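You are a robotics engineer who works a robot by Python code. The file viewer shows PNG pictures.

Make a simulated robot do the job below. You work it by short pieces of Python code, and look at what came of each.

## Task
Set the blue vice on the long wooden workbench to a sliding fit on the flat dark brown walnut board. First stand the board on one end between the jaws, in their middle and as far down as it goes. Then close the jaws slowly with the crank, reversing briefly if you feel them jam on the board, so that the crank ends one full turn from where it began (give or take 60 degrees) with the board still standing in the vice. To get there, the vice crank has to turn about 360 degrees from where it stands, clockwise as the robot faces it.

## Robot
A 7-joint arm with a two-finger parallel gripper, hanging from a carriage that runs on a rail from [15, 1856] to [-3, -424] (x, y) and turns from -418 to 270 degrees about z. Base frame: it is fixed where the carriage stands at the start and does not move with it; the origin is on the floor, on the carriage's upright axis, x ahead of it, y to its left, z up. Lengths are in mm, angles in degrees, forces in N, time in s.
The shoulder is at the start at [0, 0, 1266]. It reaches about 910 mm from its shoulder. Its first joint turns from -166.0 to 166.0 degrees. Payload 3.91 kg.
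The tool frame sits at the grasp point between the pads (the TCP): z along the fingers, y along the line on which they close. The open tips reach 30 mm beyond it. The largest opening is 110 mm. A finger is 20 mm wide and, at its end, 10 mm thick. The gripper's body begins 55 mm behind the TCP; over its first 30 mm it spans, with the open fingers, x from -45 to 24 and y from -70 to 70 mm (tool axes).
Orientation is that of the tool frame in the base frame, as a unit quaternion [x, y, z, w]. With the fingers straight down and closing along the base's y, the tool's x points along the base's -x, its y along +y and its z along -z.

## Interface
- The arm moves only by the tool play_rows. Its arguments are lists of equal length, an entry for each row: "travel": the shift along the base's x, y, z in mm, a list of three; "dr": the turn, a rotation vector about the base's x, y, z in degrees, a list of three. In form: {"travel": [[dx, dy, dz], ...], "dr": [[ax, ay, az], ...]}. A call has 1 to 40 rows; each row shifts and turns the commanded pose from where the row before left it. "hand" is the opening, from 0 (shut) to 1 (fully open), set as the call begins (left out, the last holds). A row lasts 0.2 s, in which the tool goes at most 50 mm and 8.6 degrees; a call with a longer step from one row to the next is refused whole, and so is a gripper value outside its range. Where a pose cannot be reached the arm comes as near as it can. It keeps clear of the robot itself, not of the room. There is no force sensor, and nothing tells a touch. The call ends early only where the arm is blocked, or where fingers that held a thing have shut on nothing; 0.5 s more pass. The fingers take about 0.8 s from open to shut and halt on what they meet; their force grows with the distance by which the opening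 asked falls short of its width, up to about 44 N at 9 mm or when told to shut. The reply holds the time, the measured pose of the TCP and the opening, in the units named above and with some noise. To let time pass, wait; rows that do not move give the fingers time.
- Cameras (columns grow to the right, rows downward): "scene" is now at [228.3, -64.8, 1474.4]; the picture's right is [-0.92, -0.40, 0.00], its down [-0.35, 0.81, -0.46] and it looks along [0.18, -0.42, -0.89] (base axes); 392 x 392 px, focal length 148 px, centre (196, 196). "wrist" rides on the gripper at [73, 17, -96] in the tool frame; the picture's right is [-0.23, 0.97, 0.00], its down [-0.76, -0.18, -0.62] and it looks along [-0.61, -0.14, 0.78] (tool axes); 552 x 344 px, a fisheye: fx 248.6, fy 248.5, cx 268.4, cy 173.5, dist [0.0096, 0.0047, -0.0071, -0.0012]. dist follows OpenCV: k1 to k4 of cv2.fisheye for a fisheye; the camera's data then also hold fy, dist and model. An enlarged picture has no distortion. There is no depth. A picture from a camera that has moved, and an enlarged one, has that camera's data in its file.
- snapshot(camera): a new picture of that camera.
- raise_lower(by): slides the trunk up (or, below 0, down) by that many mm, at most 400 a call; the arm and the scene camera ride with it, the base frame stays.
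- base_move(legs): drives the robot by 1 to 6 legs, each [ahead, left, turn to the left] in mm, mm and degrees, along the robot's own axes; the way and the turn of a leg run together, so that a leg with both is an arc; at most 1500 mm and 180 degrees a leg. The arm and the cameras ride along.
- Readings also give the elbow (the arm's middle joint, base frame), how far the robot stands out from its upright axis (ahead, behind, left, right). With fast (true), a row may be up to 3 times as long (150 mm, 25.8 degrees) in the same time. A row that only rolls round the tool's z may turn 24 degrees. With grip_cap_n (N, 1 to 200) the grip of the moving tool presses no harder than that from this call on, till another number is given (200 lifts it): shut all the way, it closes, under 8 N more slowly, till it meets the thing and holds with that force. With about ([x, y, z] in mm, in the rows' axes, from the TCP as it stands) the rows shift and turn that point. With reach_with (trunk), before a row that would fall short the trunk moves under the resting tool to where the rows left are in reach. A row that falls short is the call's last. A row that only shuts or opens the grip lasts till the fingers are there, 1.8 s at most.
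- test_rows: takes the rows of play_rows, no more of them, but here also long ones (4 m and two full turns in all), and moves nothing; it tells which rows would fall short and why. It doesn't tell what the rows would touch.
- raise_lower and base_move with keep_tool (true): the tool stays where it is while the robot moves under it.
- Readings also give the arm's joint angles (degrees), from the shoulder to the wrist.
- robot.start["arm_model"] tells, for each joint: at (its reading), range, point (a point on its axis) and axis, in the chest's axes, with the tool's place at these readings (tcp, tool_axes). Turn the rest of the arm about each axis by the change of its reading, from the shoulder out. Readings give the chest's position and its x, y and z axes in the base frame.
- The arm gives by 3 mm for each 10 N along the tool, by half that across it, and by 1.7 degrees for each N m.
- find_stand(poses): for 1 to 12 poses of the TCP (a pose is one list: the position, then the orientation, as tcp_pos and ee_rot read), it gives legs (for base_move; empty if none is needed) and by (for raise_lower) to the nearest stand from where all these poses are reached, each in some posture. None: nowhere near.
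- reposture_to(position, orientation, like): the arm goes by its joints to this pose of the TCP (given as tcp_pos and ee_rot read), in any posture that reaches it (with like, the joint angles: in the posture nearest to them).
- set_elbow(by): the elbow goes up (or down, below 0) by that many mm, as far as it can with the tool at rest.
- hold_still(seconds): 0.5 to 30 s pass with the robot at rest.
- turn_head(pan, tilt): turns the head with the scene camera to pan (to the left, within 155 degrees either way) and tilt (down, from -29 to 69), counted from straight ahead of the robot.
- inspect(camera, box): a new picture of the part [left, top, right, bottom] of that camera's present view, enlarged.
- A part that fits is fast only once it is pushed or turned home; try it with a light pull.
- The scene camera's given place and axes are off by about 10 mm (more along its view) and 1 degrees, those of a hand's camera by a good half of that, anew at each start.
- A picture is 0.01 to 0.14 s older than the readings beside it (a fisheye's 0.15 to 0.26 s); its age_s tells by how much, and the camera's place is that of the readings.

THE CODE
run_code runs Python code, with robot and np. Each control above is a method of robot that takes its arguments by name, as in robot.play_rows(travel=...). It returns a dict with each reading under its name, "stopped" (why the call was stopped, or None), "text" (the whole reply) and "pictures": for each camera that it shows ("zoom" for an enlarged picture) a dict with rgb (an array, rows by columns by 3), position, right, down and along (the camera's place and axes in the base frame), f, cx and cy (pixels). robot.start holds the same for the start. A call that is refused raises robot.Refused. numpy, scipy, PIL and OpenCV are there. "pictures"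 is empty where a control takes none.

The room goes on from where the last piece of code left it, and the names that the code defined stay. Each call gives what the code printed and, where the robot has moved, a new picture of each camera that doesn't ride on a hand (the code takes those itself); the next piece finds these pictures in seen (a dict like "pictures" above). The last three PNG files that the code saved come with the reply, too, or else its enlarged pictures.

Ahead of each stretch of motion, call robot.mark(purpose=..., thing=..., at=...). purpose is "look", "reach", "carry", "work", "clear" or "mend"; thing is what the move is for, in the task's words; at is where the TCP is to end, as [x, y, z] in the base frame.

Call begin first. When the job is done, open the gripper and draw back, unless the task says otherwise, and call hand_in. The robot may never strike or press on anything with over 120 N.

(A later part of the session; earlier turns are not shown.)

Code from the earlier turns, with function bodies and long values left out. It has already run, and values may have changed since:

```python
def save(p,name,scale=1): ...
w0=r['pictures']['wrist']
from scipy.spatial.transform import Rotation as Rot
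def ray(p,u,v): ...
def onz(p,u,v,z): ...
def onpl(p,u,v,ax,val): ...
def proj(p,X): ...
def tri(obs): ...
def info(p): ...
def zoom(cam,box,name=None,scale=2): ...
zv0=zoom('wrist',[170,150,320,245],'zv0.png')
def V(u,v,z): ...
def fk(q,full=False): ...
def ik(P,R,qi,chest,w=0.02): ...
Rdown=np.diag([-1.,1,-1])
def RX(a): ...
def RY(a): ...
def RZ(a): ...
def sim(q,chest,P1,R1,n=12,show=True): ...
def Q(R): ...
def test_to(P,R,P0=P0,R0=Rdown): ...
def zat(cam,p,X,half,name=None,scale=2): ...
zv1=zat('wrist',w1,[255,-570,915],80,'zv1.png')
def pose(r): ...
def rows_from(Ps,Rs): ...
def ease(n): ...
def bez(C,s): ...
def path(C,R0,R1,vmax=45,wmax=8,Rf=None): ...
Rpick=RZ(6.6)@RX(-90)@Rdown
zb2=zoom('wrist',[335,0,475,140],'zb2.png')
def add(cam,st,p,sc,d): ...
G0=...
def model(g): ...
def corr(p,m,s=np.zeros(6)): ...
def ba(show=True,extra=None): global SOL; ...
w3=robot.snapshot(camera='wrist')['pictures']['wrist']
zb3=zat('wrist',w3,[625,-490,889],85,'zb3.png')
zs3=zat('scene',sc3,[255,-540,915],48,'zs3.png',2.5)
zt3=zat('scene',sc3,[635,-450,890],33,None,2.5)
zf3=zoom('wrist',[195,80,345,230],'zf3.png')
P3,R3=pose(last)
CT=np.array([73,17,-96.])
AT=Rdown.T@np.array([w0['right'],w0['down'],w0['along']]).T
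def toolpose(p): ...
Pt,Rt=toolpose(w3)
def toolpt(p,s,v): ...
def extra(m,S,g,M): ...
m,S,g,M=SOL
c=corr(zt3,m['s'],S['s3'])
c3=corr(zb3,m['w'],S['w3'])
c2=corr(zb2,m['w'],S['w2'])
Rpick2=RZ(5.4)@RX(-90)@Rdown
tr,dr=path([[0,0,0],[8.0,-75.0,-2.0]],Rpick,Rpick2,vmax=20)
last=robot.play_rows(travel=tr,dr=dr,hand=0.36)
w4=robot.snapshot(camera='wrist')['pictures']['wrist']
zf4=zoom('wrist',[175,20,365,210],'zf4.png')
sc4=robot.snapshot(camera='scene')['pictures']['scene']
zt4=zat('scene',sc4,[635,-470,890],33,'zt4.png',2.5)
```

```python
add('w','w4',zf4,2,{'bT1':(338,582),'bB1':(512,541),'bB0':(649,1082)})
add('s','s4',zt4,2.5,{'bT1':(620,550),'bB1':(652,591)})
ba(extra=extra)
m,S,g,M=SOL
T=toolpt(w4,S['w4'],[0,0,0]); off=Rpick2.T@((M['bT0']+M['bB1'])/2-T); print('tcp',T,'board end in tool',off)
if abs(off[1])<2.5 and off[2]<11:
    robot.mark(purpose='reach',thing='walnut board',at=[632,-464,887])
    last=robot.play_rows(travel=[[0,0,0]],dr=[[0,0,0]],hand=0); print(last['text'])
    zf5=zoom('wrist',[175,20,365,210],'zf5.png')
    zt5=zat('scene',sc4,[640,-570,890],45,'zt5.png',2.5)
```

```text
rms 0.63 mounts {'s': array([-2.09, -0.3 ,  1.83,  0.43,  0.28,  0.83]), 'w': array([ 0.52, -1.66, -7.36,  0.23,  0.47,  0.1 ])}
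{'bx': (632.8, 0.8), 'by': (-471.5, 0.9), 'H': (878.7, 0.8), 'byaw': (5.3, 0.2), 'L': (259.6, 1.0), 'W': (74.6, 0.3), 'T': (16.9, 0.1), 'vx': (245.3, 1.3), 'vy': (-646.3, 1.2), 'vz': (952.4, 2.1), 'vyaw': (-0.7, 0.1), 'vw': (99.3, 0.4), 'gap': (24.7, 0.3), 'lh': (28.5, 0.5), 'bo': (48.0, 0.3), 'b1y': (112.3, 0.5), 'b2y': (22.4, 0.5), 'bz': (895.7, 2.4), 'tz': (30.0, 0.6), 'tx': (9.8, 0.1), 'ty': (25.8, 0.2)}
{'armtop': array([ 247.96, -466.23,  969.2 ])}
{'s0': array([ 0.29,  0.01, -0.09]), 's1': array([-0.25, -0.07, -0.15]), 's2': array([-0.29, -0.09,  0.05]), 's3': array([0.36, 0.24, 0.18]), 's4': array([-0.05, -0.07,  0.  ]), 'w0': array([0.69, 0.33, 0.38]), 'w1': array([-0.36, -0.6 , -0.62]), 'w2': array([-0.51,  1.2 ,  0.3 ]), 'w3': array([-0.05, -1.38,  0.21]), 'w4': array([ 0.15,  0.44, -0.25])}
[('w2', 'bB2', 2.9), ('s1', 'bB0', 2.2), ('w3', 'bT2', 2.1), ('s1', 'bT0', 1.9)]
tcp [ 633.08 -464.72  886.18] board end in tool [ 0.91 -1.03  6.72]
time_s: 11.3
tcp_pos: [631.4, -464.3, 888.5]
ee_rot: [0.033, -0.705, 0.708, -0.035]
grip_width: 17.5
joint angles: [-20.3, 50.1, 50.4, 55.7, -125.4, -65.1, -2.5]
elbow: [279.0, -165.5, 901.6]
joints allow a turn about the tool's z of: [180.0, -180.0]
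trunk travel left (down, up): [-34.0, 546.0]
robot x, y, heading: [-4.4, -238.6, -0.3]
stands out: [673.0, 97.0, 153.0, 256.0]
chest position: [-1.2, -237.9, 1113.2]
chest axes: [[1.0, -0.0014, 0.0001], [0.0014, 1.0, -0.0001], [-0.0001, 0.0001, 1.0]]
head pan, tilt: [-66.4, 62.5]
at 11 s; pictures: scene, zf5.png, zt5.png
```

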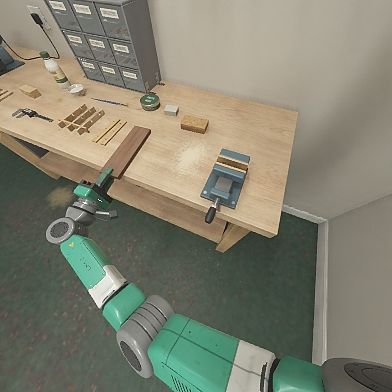

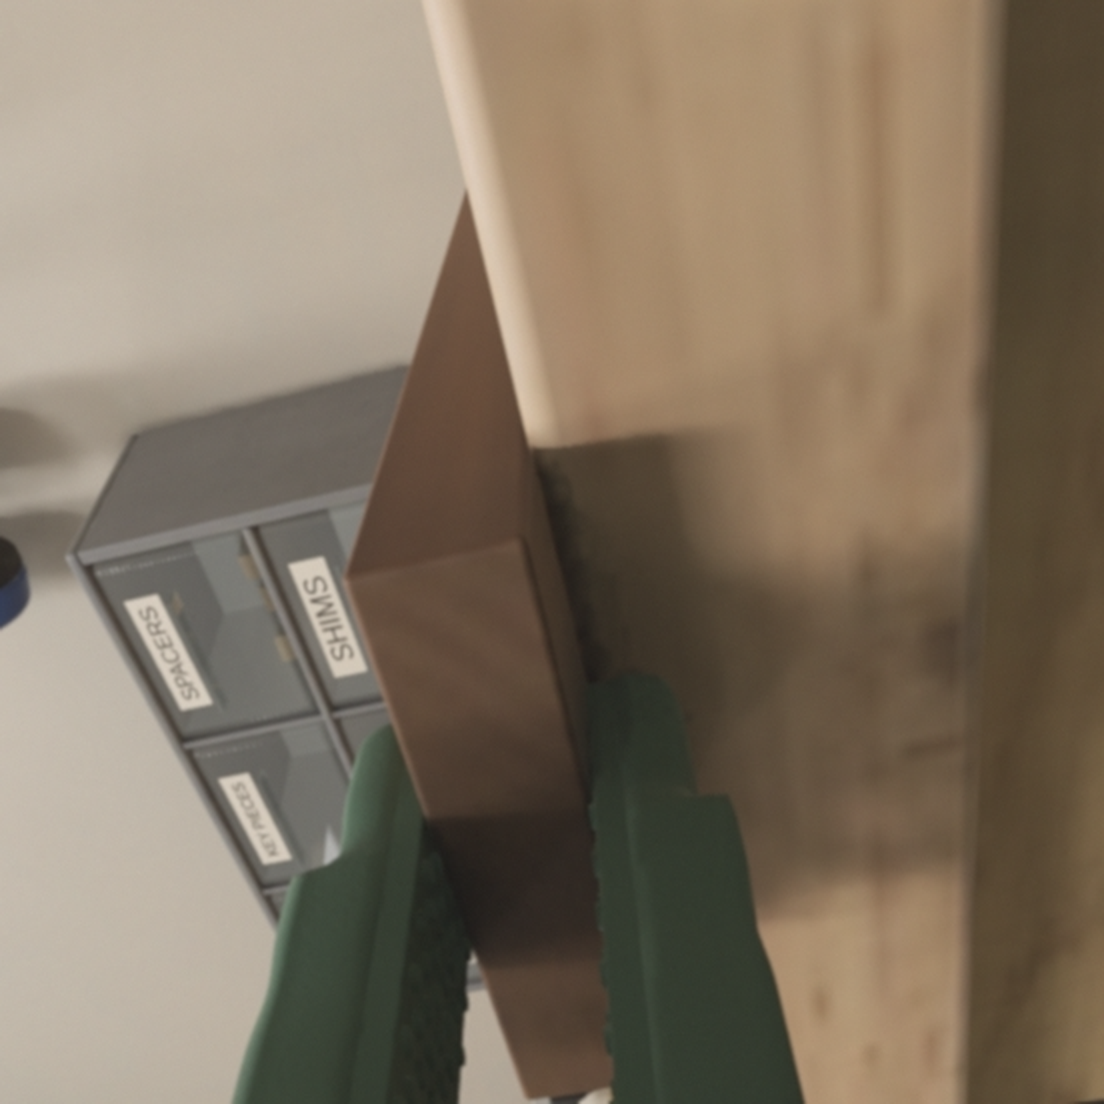

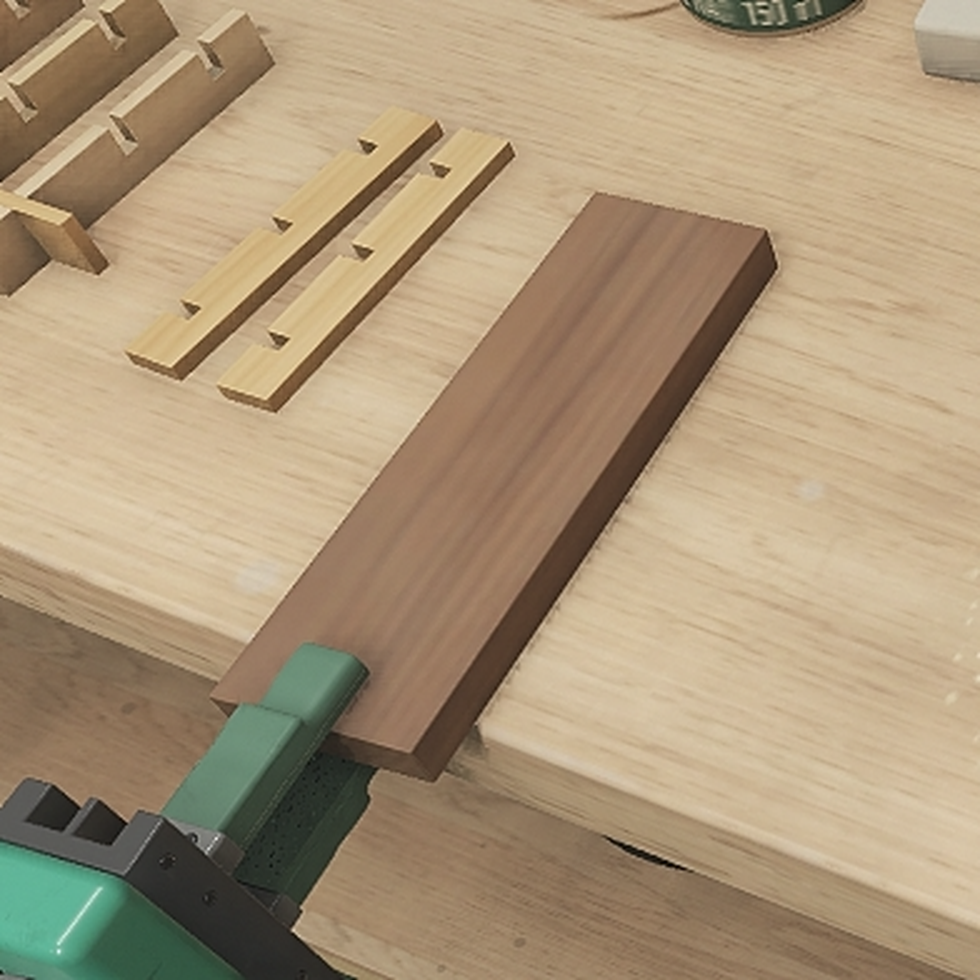

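```python
robot.mark(purpose='carry',thing='walnut board',at=[632,-464,1177])
last=robot.raise_lower(by=290); print(last['text'])
w6=robot.snapshot(camera='wrist')['pictures']['wrist']; save(w6,'w6.png',2)
zf6=zoom('wrist',[175,20,365,210],'zf6.png')
```

```text
time_s: 15.4
tcp_pos: [631.4, -464.1, 1177.3]
ee_rot: [-0.034, 0.707, -0.705, 0.035]
grip_width: 17.5
joint angles: [-20.4, 50.3, 50.6, 55.9, -125.1, -64.9, -2.8]
elbow: [279.0, -162.6, 1193.4]
trunk travel left (down, up): [-324.0, 256.0]
robot x, y, heading: [-4.4, -238.6, -0.3]
stands out: [673.0, 97.0, 153.0, 256.0]
chest position: [-1.0, -238.1, 1401.0]
chest axes: [[1.0, -0.0014, -0.0002], [0.0014, 1.0, 0.0001], [0.0002, -0.0001, 1.0]]
head pan, tilt: [-66.4, 62.5]
at 15 s; pictures: scene, w6.png, zf6.png
```

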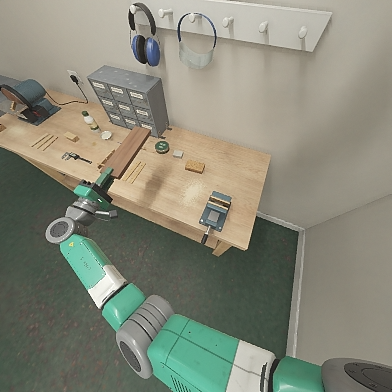

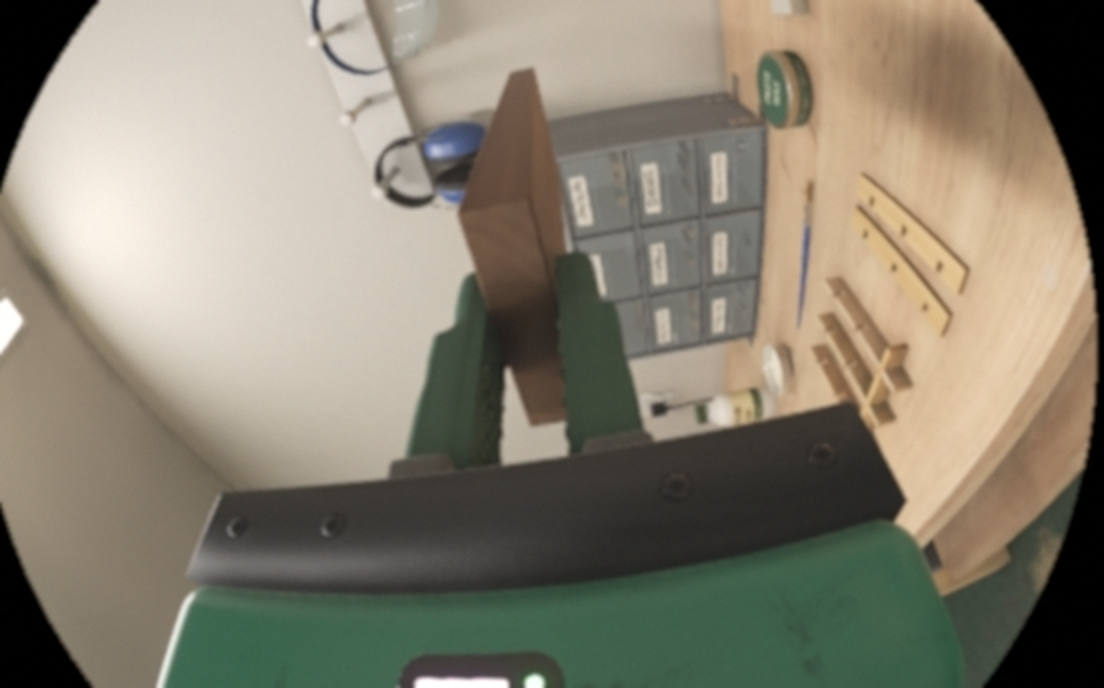

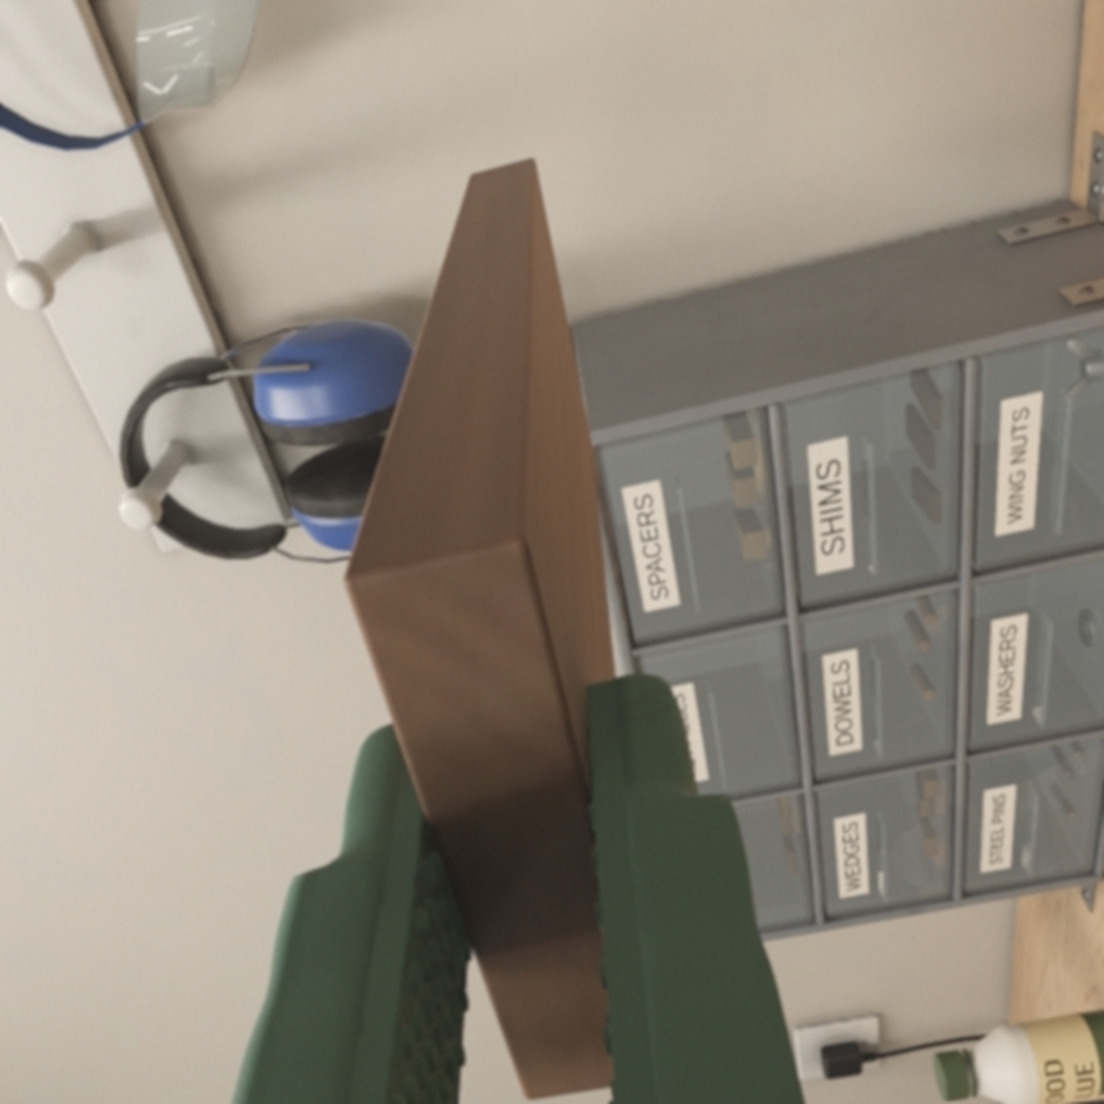

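```python
Pc=(pose(last)[0]+toolpose(w6)[0])/2
Rins=RZ(-0.6)@Rdown
C=[Pc,[480,-570,1265],[246,-634,1245]]
tr,dr=path(C,Rpick2,Rins,wmax=7)
print(len(tr),robot.test_rows(travel=tr,dr=dr)['text'])
P=Pc.copy();R=Rpick2.copy(); zz=[]
for a,b in zip(tr,dr):
    P=P+a;R=Rot.from_rotvec(np.radians(b)).as_matrix()@R; zz.append((P+R@[0,8,267])[2])
print(min(zz))
robot.mark(purpose='carry',thing='walnut board',at=[246,-634,1245])
last=robot.play_rows(travel=tr,dr=dr); print(last['text'])
w7=robot.snapshot(camera='wrist')['pictures']['wrist']; print(toolpose(w7))
zf7=zat('wrist',w7,[235,-634,960],50,'zf7.png')
sc7=robot.snapshot(camera='scene')['pictures']['scene']
zs7=zat('scene',sc7,[245,-610,990],33,'zs7.png',2.5)
```

```text
15 every row is in reach
978.0000000000002
time_s: 19.2
tcp_pos: [248.0, -635.4, 1246.0]
ee_rot: [0.007, 1.0, -0.001, 0.001]
grip_width: 17.5
joint angles: [4.5, 94.5, 85.8, 108.3, -95.5, -92.5, -112.3]
elbow: [349.2, -306.4, 1432.5]
joints allow a turn about the tool's z of: [280.0, -60.0]
trunk travel left (down, up): [-324.0, 256.0]
robot x, y, heading: [-4.4, -238.6, -0.3]
stands out: [419.0, 94.0, 94.0, 453.0]
chest position: [-0.8, -238.3, 1401.3]
chest axes: [[1.0, -0.0014, 0.0], [0.0014, 1.0, -0.0001], [0.0, 0.0001, 1.0]]
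head pan, tilt: [-66.4, 62.5]
(array([ 249.32, -635.37, 1246.01]), array([[-1.  ,  0.01,  0.  ],
       [ 0.01,  1.  , -0.  ],
       [-0.  , -0.  , -1.  ]]))
at 19 s; pictures: scene, zf7.png, zs7.png
```

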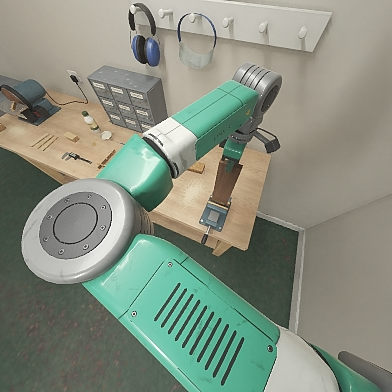

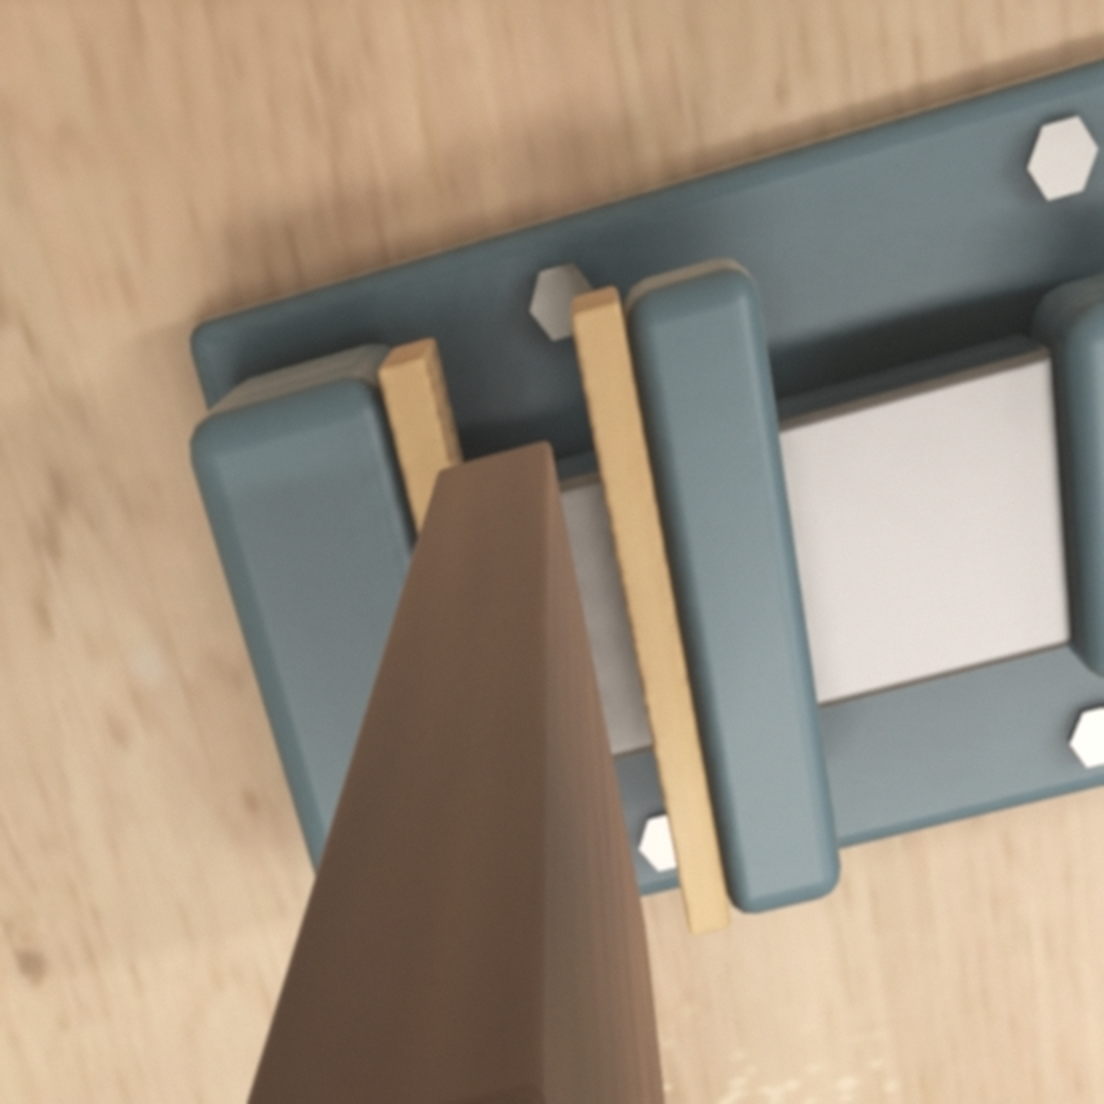

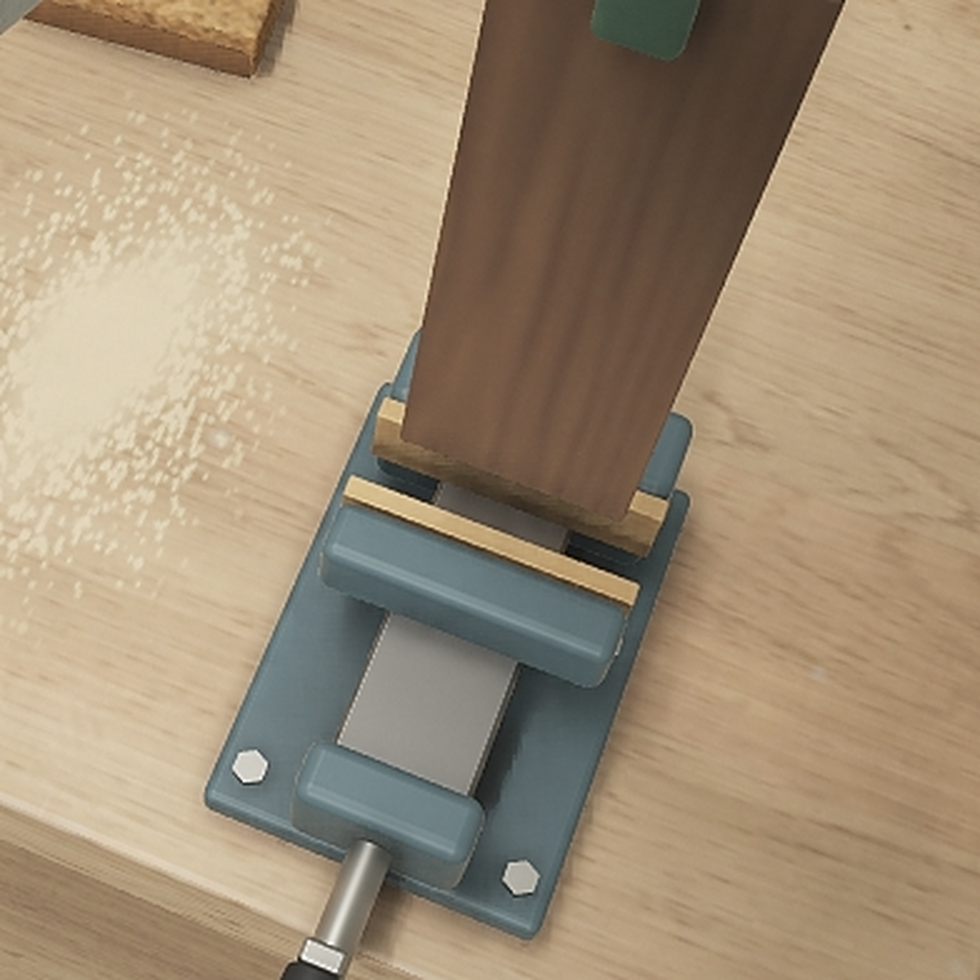

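```python
add('w','w7',zf7,2,{'bolt1':(1062,158),'bolt2':(563,302),'fn':(425,360),'mn':(572,309),'mf':(690,934),'fnb':(434,338)})
add('s','s7',zs7,2.5,{'bolt1':(520,877),'bolt3':(250,766),'ff':(378,414),'fn':(662,521),'mn':(639,585),'mf':(350,475),'ffb':(373,454),'fnb':(645,557),'armtop':(322,953)})
G0.update(hx=246,hy=-635,hz=979,hyaw=-.6)
model0=model
def model(g):
    M=model0(g); R=RZ(g['hyaw']); o=np.array([g['hx'],g['hy'],g['hz']])
    for k,(a,b) in dict(hA=(-1,1),hB=(-1,-1),hC=(1,1)).items(): M[k]=o+R@[a*g['W']/2,b*g['T']/2,0]
    return M
add('w','w7',zf7,2,{'hA':(550,441),'hB':(439,471)})
add('s','s7',zs7,2.5,{'hA':(625,521),'hC':(401,438)})
ba(extra=extra)
m,S,g,M=SOL
c7=corr(zf7,m['w'],S['w7']); c0=corr(zv0,m['w'],S['w0']); c1=corr(zv1,m['w'],S['w1'])
for z in (912,916,920,924):
    print(z,[round(float(x),1) for x in (onz(c7,900/2,402/2,z)[0],onz(c0,520/2,517/2,z)[0],onz(c1,470/2,494/2,z)[0],onz(c7,940/2,674/2,z)[0],onz(c0,560/2,617/2,z)[0],onz(c1,470/2,587/2,z)[0])])
zu7=zat('scene',sc7,[245,-630,1130],42,'zu7.png',2.5)
```

```text
rms 0.71 mounts {'s': array([-2.6 , -0.96,  0.7 ,  0.38,  0.34,  0.68]), 'w': array([ 0.53, -1.87, -7.71,  0.09,  0.47,  0.06])}
{'bx': (632.7, 0.8), 'by': (-470.9, 0.8), 'H': (878.7, 0.7), 'byaw': (5.5, 0.1), 'L': (259.8, 0.9), 'W': (74.5, 0.3), 'T': (17.0, 0.1), 'vx': (245.3, 1.0), 'vy': (-645.5, 0.9), 'vz': (954.6, 1.5), 'vyaw': (-0.6, 0.1), 'vw': (99.1, 0.3), 'gap': (24.5, 0.2), 'lh': (28.5, 0.4), 'bo': (48.0, 0.2), 'b1y': (112.2, 0.4), 'b2y': (22.6, 0.3), 'bz': (898.3, 1.7), 'tz': (29.8, 0.6), 'tx': (9.8, 0.1), 'ty': (25.9, 0.2), 'hx': (246.1, 1.0), 'hy': (-636.2, 1.0), 'hz': (980.5, 2.1), 'hyaw': (0.1, 0.6)}
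{'armtop': array([ 247.75, -465.87,  971.22])}
{'s0': array([ 0.21, -0.01, -0.14]), 's1': array([-0.15, -0.04, -0.16]), 's2': array([-0.16, -0.1 ,  0.03]), 's3': array([0.26, 0.14, 0.2 ]), 's4': array([-0.13, -0.16, -0.03]), 's7': array([0.05, 0.17, 0.12]), 'w0': array([1.  , 0.47, 0.52]), 'w1': array([-0.07,  0.03, -0.24]), 'w2': array([-0.46,  1.42,  0.21]), 'w3': array([-0.12, -1.1 ,  0.24]), 'w4': array([ 0.27,  0.68, -0.2 ]), 'w7': array([-0.7 , -1.5 , -0.53])}
[('w7', 'fn', 2.9), ('w2', 'bB2', 2.7), ('w7', 'mn', 2.7), ('w3', 'bT2', 2.4)]
912 [225.7, 234.2, 233.7, 271.8, 281.4, 281.1]
916 [225.2, 230.7, 230.1, 270.9, 277.3, 277.0]
920 [224.7, 227.1, 226.6, 269.9, 273.3, 273.0]
924 [224.2, 223.6, 223.0, 269.0, 269.3, 269.0]
at 19 s; pictures: zu7.png
```

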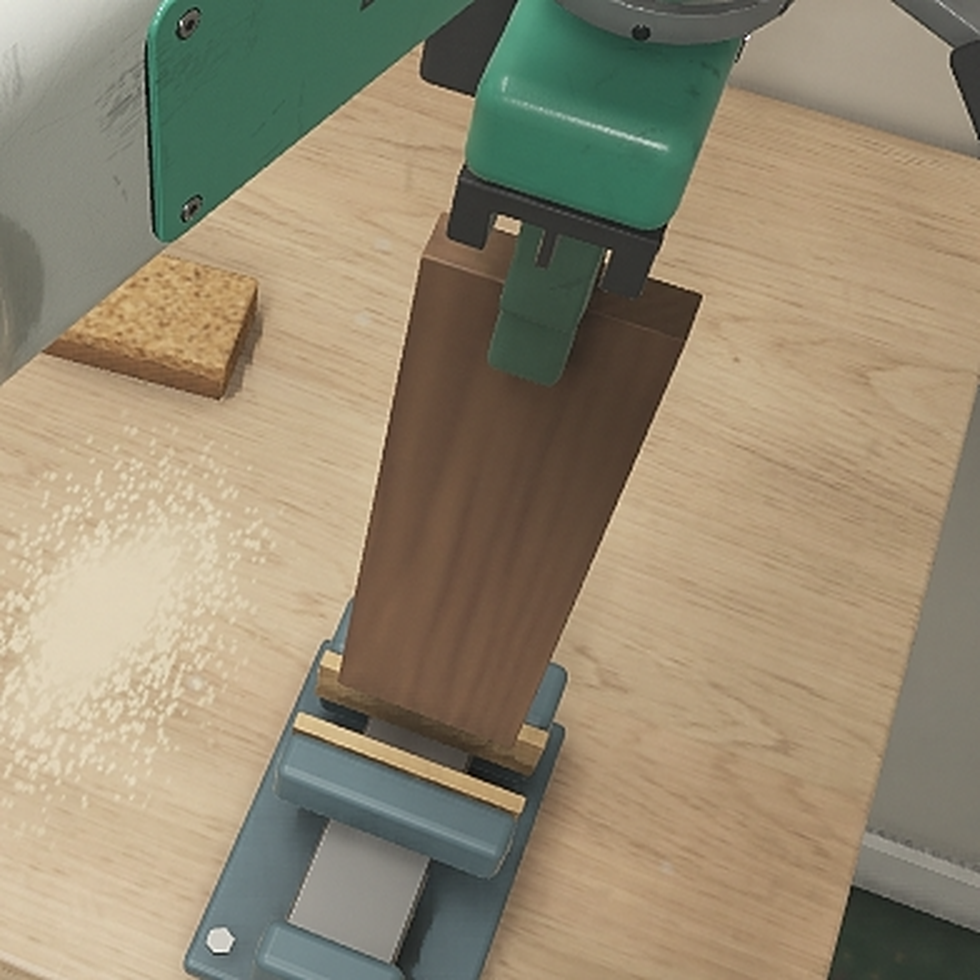

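```python
tr=[[-0.2,1.2,-5],[-0.1,1.2,-7],[0,0,-7],[0,0,-7],[0,0,-7],[0,0,-7],[0,-0.4,-6],[0,-0.5,-4.5],[0,-0.4,-3],[0,0,-2.2],[0,0,-1.8]]
print(np.sum(tr,0))
robot.mark(purpose='carry',thing='walnut board',at=[247,-634,1189])
last=robot.play_rows(travel=tr,dr=[[0,0,0]]*len(tr)); print(last['text'])
w8=robot.snapshot(camera='wrist')['pictures']['wrist']; print(toolpose(w8))
zf8=zat('wrist',w8,[235,-630,930],55,'zf8.png')
sc8=robot.snapshot(camera='scene')['pictures']['scene']
zs8=zat('scene',sc7,[245,-610,990],33,'zs8.png',2.5)
zg8=zoom('wrist',[175,20,365,210],'zg8.png')
```

```text
[ -0.3   1.1 -57.5]
time_s: 21.7
tcp_pos: [246.2, -632.9, 1190.4]
ee_rot: [0.008, 1.0, 0.0, 0.0]
grip_width: 17.5
joint angles: [4.3, 90.5, 91.3, 109.2, -90.2, -88.5, -112.7]
elbow: [350.6, -301.4, 1402.3]
joints allow a turn about the tool's z of: [280.0, -60.0]
trunk travel left (down, up): [-324.0, 256.0]
robot x, y, heading: [-4.4, -238.6, -0.3]
stands out: [418.0, 94.0, 94.0, 451.0]
chest position: [-2.0, -238.8, 1399.6]
chest axes: [[1.0, -0.0014, 0.0], [0.0014, 1.0, -0.0001], [0.0, 0.0001, 1.0]]
head pan, tilt: [-66.4, 62.5]
(array([ 247.43, -634.2 , 1189.41]), array([[-1.  ,  0.01, -0.  ],
       [ 0.01,  1.  ,  0.  ],
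       [ 0.  ,  0.  , -1.  ]]))
at 22 s; pictures: scene, zf8.png, zs8.png, zg8.png
```

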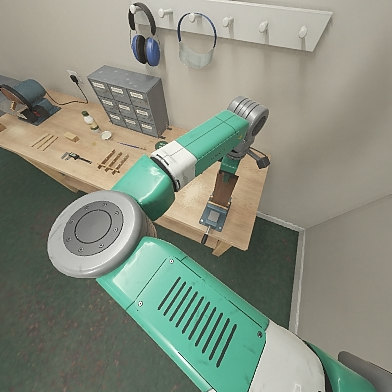

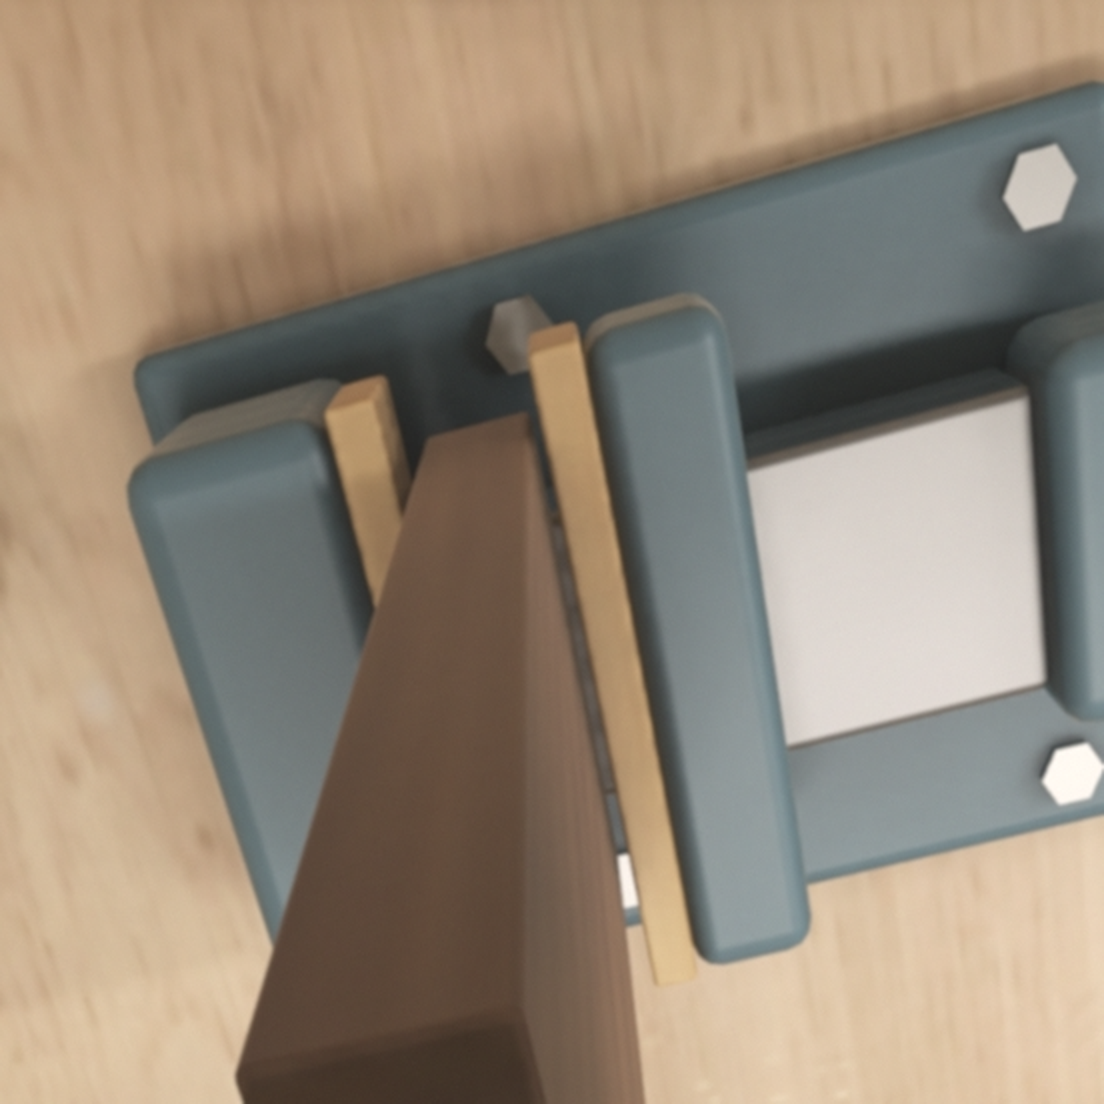

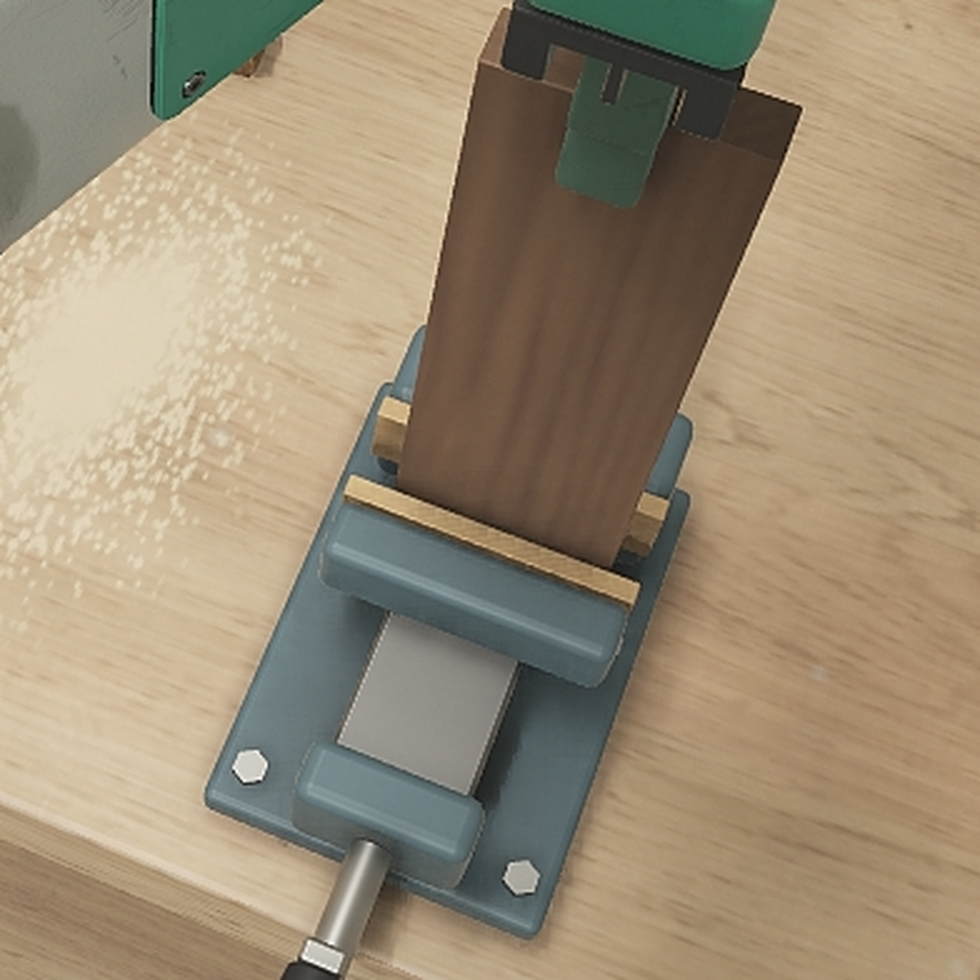

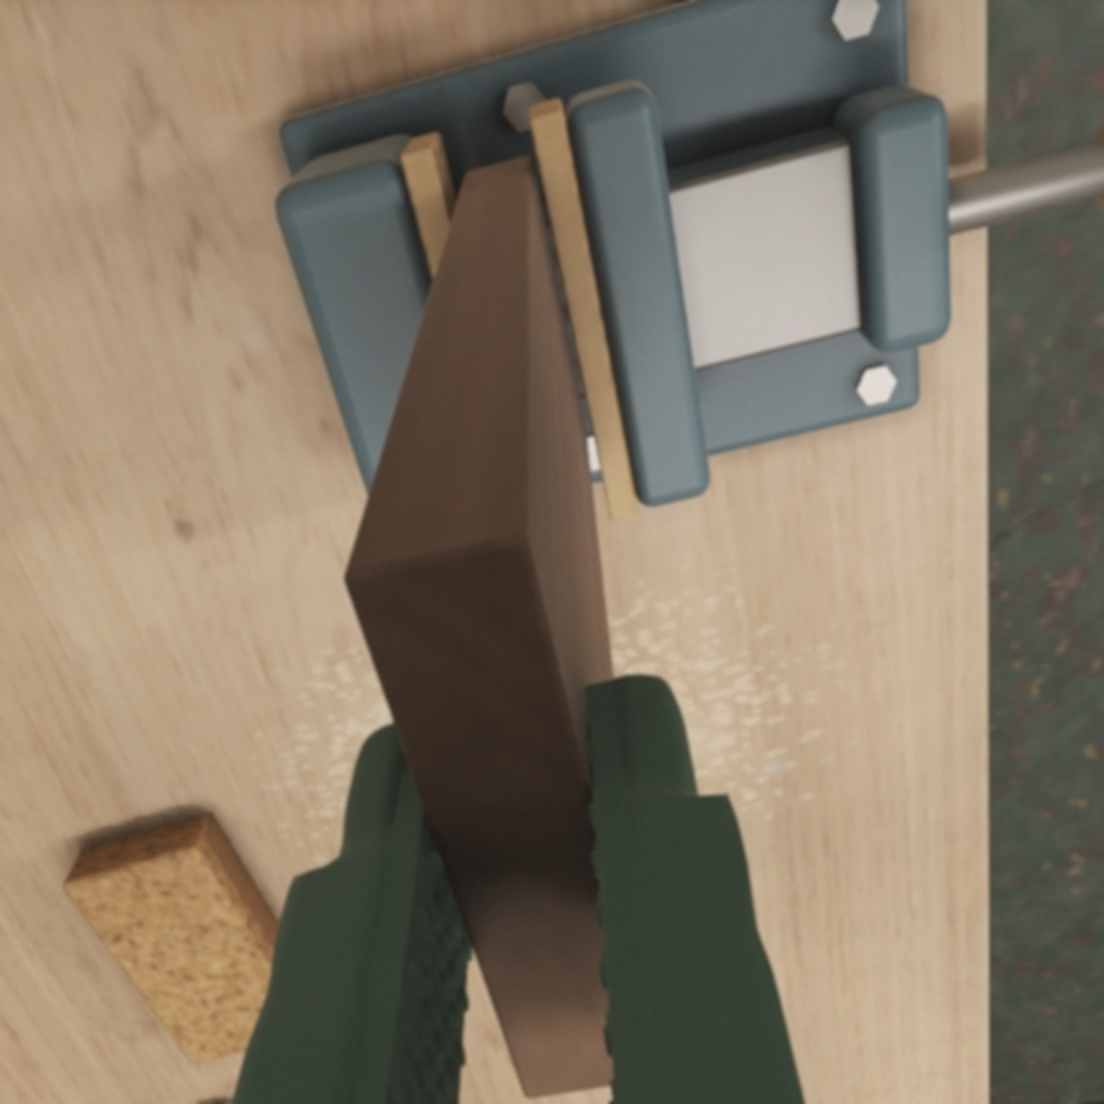

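```python
q7=np.array([4.5, 94.5, 85.8, 108.3, -95.5, -92.5, -112.3]); q8=np.array(last['joint angles'])
print(fk(q8)[0]-fk(q7)[0])
add('w','w8',zf8,2,{'bolt1':(1039,187),'bolt2':(522,335),'bolt3':(1073,773),'fn':(374,399),'mn':(528,346),'mf':(655,986),'fnb':(386,376)})
ba(extra=extra); m,S,g,M=SOL
print(toolpt(w8,S['w8'],[0,0,0]),toolpt(w8,S['w8'],[0,0,0])-toolpt(w7,S['w7'],[0,0,0]))
zk8=zat('wrist',w8,[247,-460,950],60,'zk8.png')
zk8s=zat('scene',sc8,[247,-470,940],20,'zk8s.png',2.5)
```

```text
[ -1.7    1.51 -55.77]
rms 0.76 mounts {'s': array([-2.58, -1.17,  0.68,  0.36,  0.34,  0.69]), 'w': array([ 0.58, -1.78, -7.69,  0.12,  0.45,  0.07])}
{'bx': (632.7, 0.8), 'by': (-470.9, 0.8), 'H': (878.7, 0.7), 'byaw': (5.4, 0.1), 'L': (259.7, 0.9), 'W': (74.5, 0.3), 'T': (17.0, 0.1), 'vx': (245.3, 0.9), 'vy': (-645.6, 0.8), 'vz': (954.3, 1.4), 'vyaw': (-0.6, 0.1), 'vw': (99.2, 0.3), 'gap': (24.4, 0.2), 'lh': (28.5, 0.4), 'bo': (47.9, 0.2), 'b1y': (112.2, 0.3), 'b2y': (22.6, 0.2), 'bz': (898.0, 1.5), 'tz': (29.8, 0.6), 'tx': (9.8, 0.1), 'ty': (25.9, 0.2), 'hx': (246.1, 0.9), 'hy': (-636.4, 0.9), 'hz': (980.2, 2.0), 'hyaw': (0.1, 0.6)}
{'armtop': array([ 247.74, -465.97,  970.98])}
{'s0': array([ 0.23,  0.01, -0.1 ]), 's1': array([-0.14, -0.07, -0.17]), 's2': array([-0.17, -0.12,  0.02]), 's3': array([0.24, 0.18, 0.17]), 's4': array([-0.14, -0.12, -0.05]), 's7': array([0.06, 0.12, 0.14]), 'w0': array([0.97, 0.46, 0.54]), 'w1': array([-0.08, -0.04, -0.25]), 'w2': array([-0.47,  1.38,  0.18]), 'w3': array([-0.11, -1.12,  0.23]), 'w4': array([ 0.23,  0.68, -0.21]), 'w7': array([-0.67, -1.66, -0.65]), 'w8': array([0.05, 0.31, 0.16])}
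[('w8', 'mn', 3.5), ('w7', 'fn', 3.1), ('w2', 'bB2', 2.7), ('w7', 'mn', 2.5)]
[ 247.44 -633.88 1189.53] [ -1.23   3.33 -55.87]
at 22 s; pictures: zk8.png, zk8s.png
```

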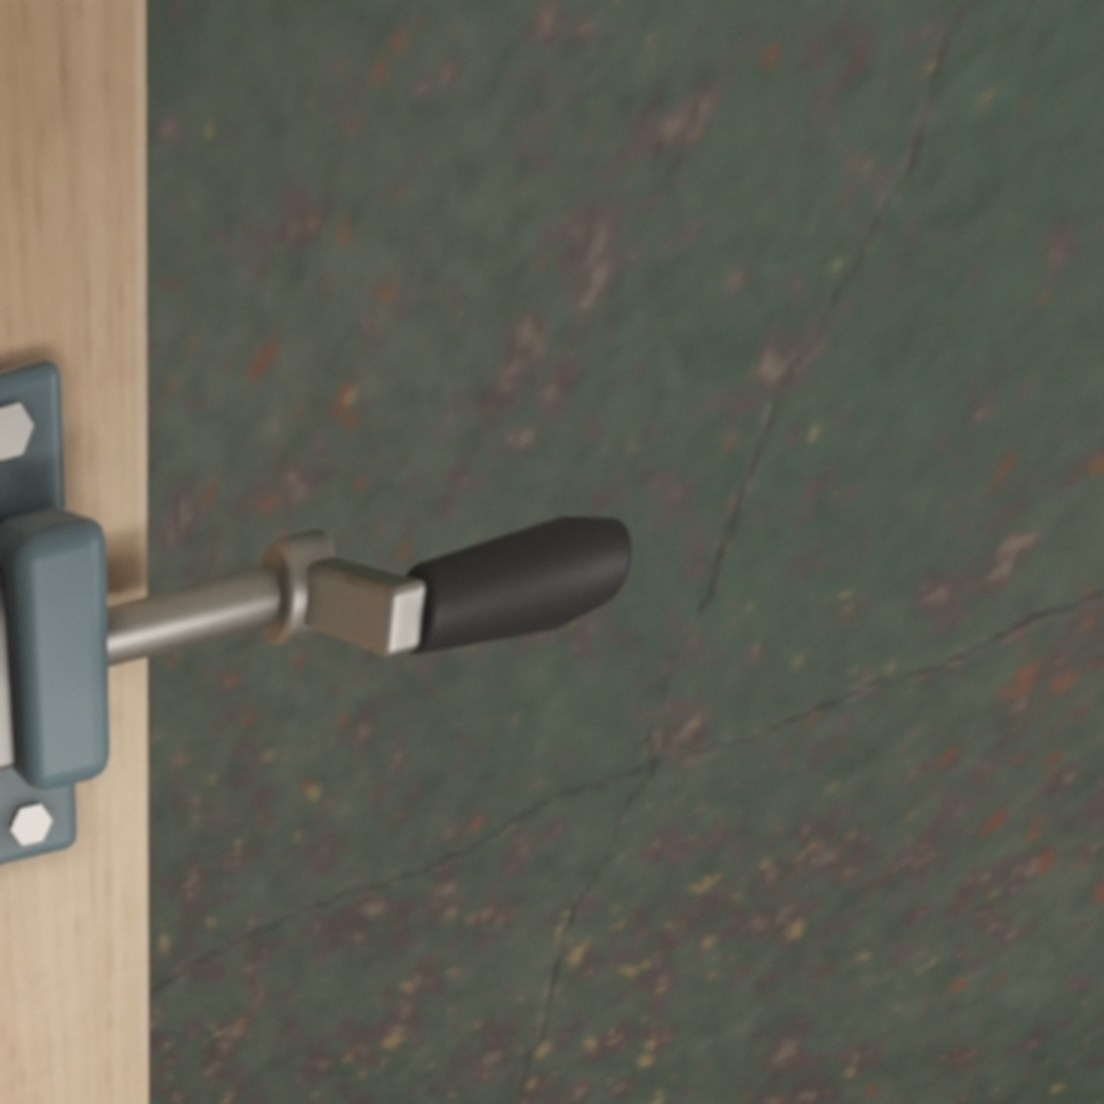

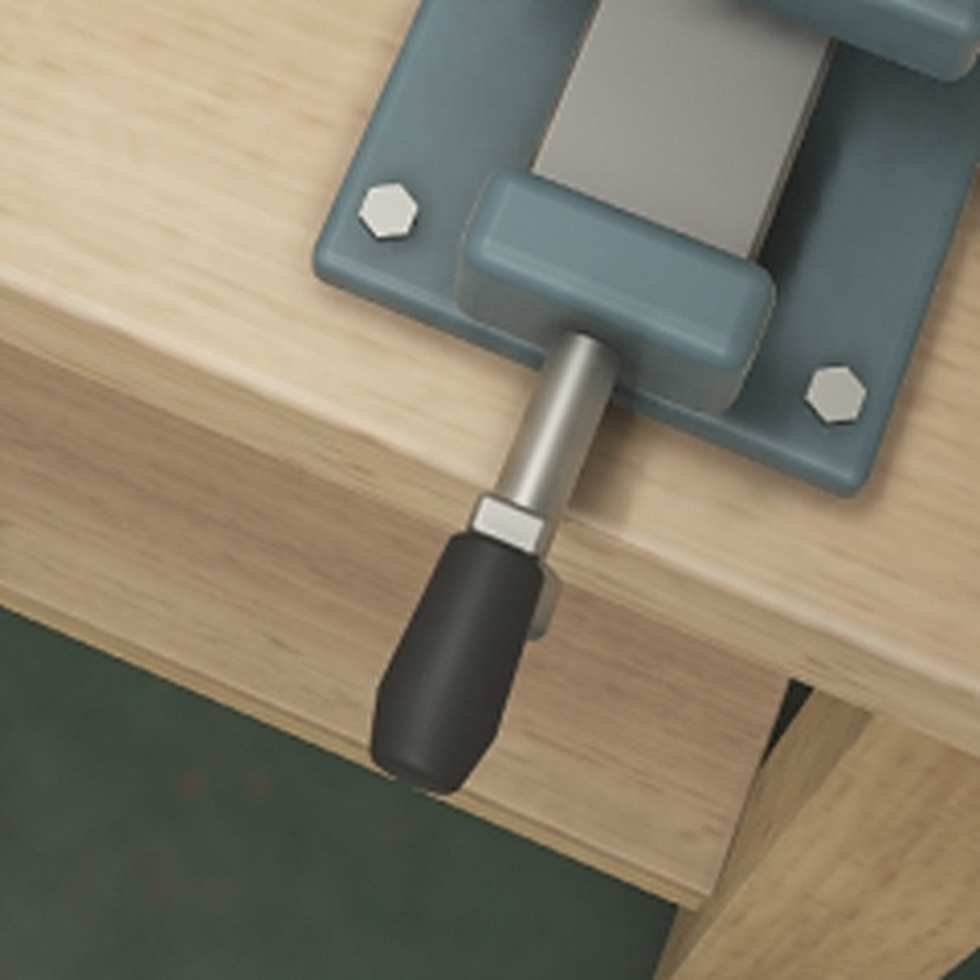

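```python
def plane(c,sc,a,b):
    o,d1=ray(c,a[0]/sc,a[1]/sc); o,d2=ray(c,b[0]/sc,b[1]/sc); n=np.cross(d1,d2); n/=np.linalg.norm(n); return n,n@o
def line_at(pl,y):
    A=np.array([[n[0],n[2]] for n,d in pl]); b=np.array([d-n[1]*y for n,d in pl]); x=np.linalg.lstsq(A,b,rcond=None)[0]; return x,A@x-b
c0=corr(zv0,m['w'],S['w0']); c8=corr(zk8,m['w'],S['w8']); c8s=corr(zk8s,m['s'],S['s7']); c3s=corr(zs3,m['s'],S['s3'])
sh=[plane(c0,2,(695,524),(826,504)),plane(c8,2,(110,635),(270,595)),plane(c8s,2.5,(580,368),(531,485)),plane(c3s,2.5,(497,578),(476,627))]
kn=[plane(c0,2,(885,611),(985,595)),plane(c8,2,(430,607),(560,573)),plane(c8s,2.5,(499,555),(437,712)),plane(c3s,2.5,(451,668),(409,772))]
print('shaft',line_at(sh,-500),line_at(sh,-480)); print('knob',line_at(kn,-455),line_at(kn,-430))
print('knob y', onpl(c0,880/2,611/2,0,248),onpl(c0,980/2,595/2,0,248),onpl(c0,1021/2,590/2,0,248), 'dia',np.linalg.norm(onz(c8s,378/2.5,688/2.5,964)-onz(c8s,496/2.5,735/2.5,964)))
print('end bearing',onpl(c0,700/2,524/2,0,247))
```

```text
shaft (array([246.89, 915.47]), array([-0.04,  0.17, -0.12, -0.01])) (array([247.41, 915.41]), array([-0.07,  0.31, -0.19, -0.06]))
knob (array([247.21, 965.28]), array([ 0.17, -0.62,  0.24,  0.24])) (array([247.37, 965.18]), array([ 0.15, -0.54,  0.19,  0.24]))
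knob y [ 248.   -461.39  963.96] [ 248.   -432.1   964.06] [ 248.   -420.31  964.7 ] dia 21.708053865779576
end bearing [ 247.   -515.55  915.34]
at 22 s; pictures: none, as the robot has not moved
```

```python
AX=np.array([247.5,-425,915.4]); RC=49.9
Rh=RZ(-0.6)@RX(-90)@Rdown; ndir=Rh[:,2]
def crankP(th,adv=0): return AX+Rot.from_rotvec(ndir*np.radians(th)).apply([0,0,RC])+ndir*adv*th/360
Pc=np.array([247.3,-634,1188.0])
def approach(phi,n=None):
    C=[Pc+[0,0,45],[247.3,-600,1290],[248,-330,1080],crankP(0)-ndir*50]
    Rf=lambda s:RZ(-0.6)@RX(-90*s)@Rdown@RZ(phi*s)
    if n is None: return path(C,Rins,Rh,Rf=Rf,wmax=8.4)
    S_=np.linspace(0,1,n+1); return rows_from([bez(C,s) for s in S_],[Rf(s) for s in S_])
for phi in (-90,-120,-135,-150,-165,-180):
    tr,dr=approach(phi,14)
    th=np.linspace(0,360,25)
    t2,d2=rows_from([crankP(0)-ndir*50]+[crankP(t) for t in th],[Rh@RZ(phi)]+[Rh@RZ(phi+t) for t in th])
    print(phi,robot.test_rows(travel=[[0,0,45]]+tr+t2,dr=[[0,0,0]]+dr+d2)['text'])
```

```text
-90 would fall short: row 20, 21, 22, 23, 24, 33, 34, 35, 36, 37, 38, 39, 40 (row 20: joint 3 at its end (1 is at the shoulder); short by 4.0 mm and 4.0 degrees; another posture of the arm reaches the last pose; with reach_with the robot looks for a place from which the rows are in reach)
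-120 would fall short: row 20, 21, 22, 23, 24, 35, 36, 37, 38, 39, 40 (row 20: joint 3 at its end (1 is at the shoulder); short by 4.0 mm and 4.0 degrees; another posture of the arm reaches the last pose; with reach_with the robot looks for a place from which the rows are in reach)
-135 would fall short: row 20, 21, 22, 23, 24, 36, 37, 38, 39, 40 (row 20: joint 3 at its end (1 is at the shoulder); short by 4.0 mm and 4.0 degrees; another posture of the arm reaches the last pose; with reach_with the robot looks for a place from which the rows are in reach)
-150 would fall short: row 20, 21, 22, 23, 24, 37, 38, 39, 40 (row 20: joint 3 at its end (1 is at the shoulder); short by 3.0 mm and 3.0 degrees; another posture of the arm reaches the last pose; with reach_with the robot looks for a place from which the rows are in reach)
-165 would fall short: row 21, 22, 23, 24, 38, 39, 40 (row 21: joint 3 at its end (1 is at the shoulder); short by 14.0 mm and 16.0 degrees; another posture of the arm reaches the last pose; with reach_with the robot looks for a place from which the rows are in reach)
-180 would fall short: row 21, 22, 23, 24, 39, 40 (row 21: joint 3 at its end (1 is at the shoulder); short by 12.0 mm and 15.0 degrees; another posture of the arm reaches the last pose; with reach_with the robot looks for a place from which the rows are in reach)
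at 22 s; pictures: scene
```

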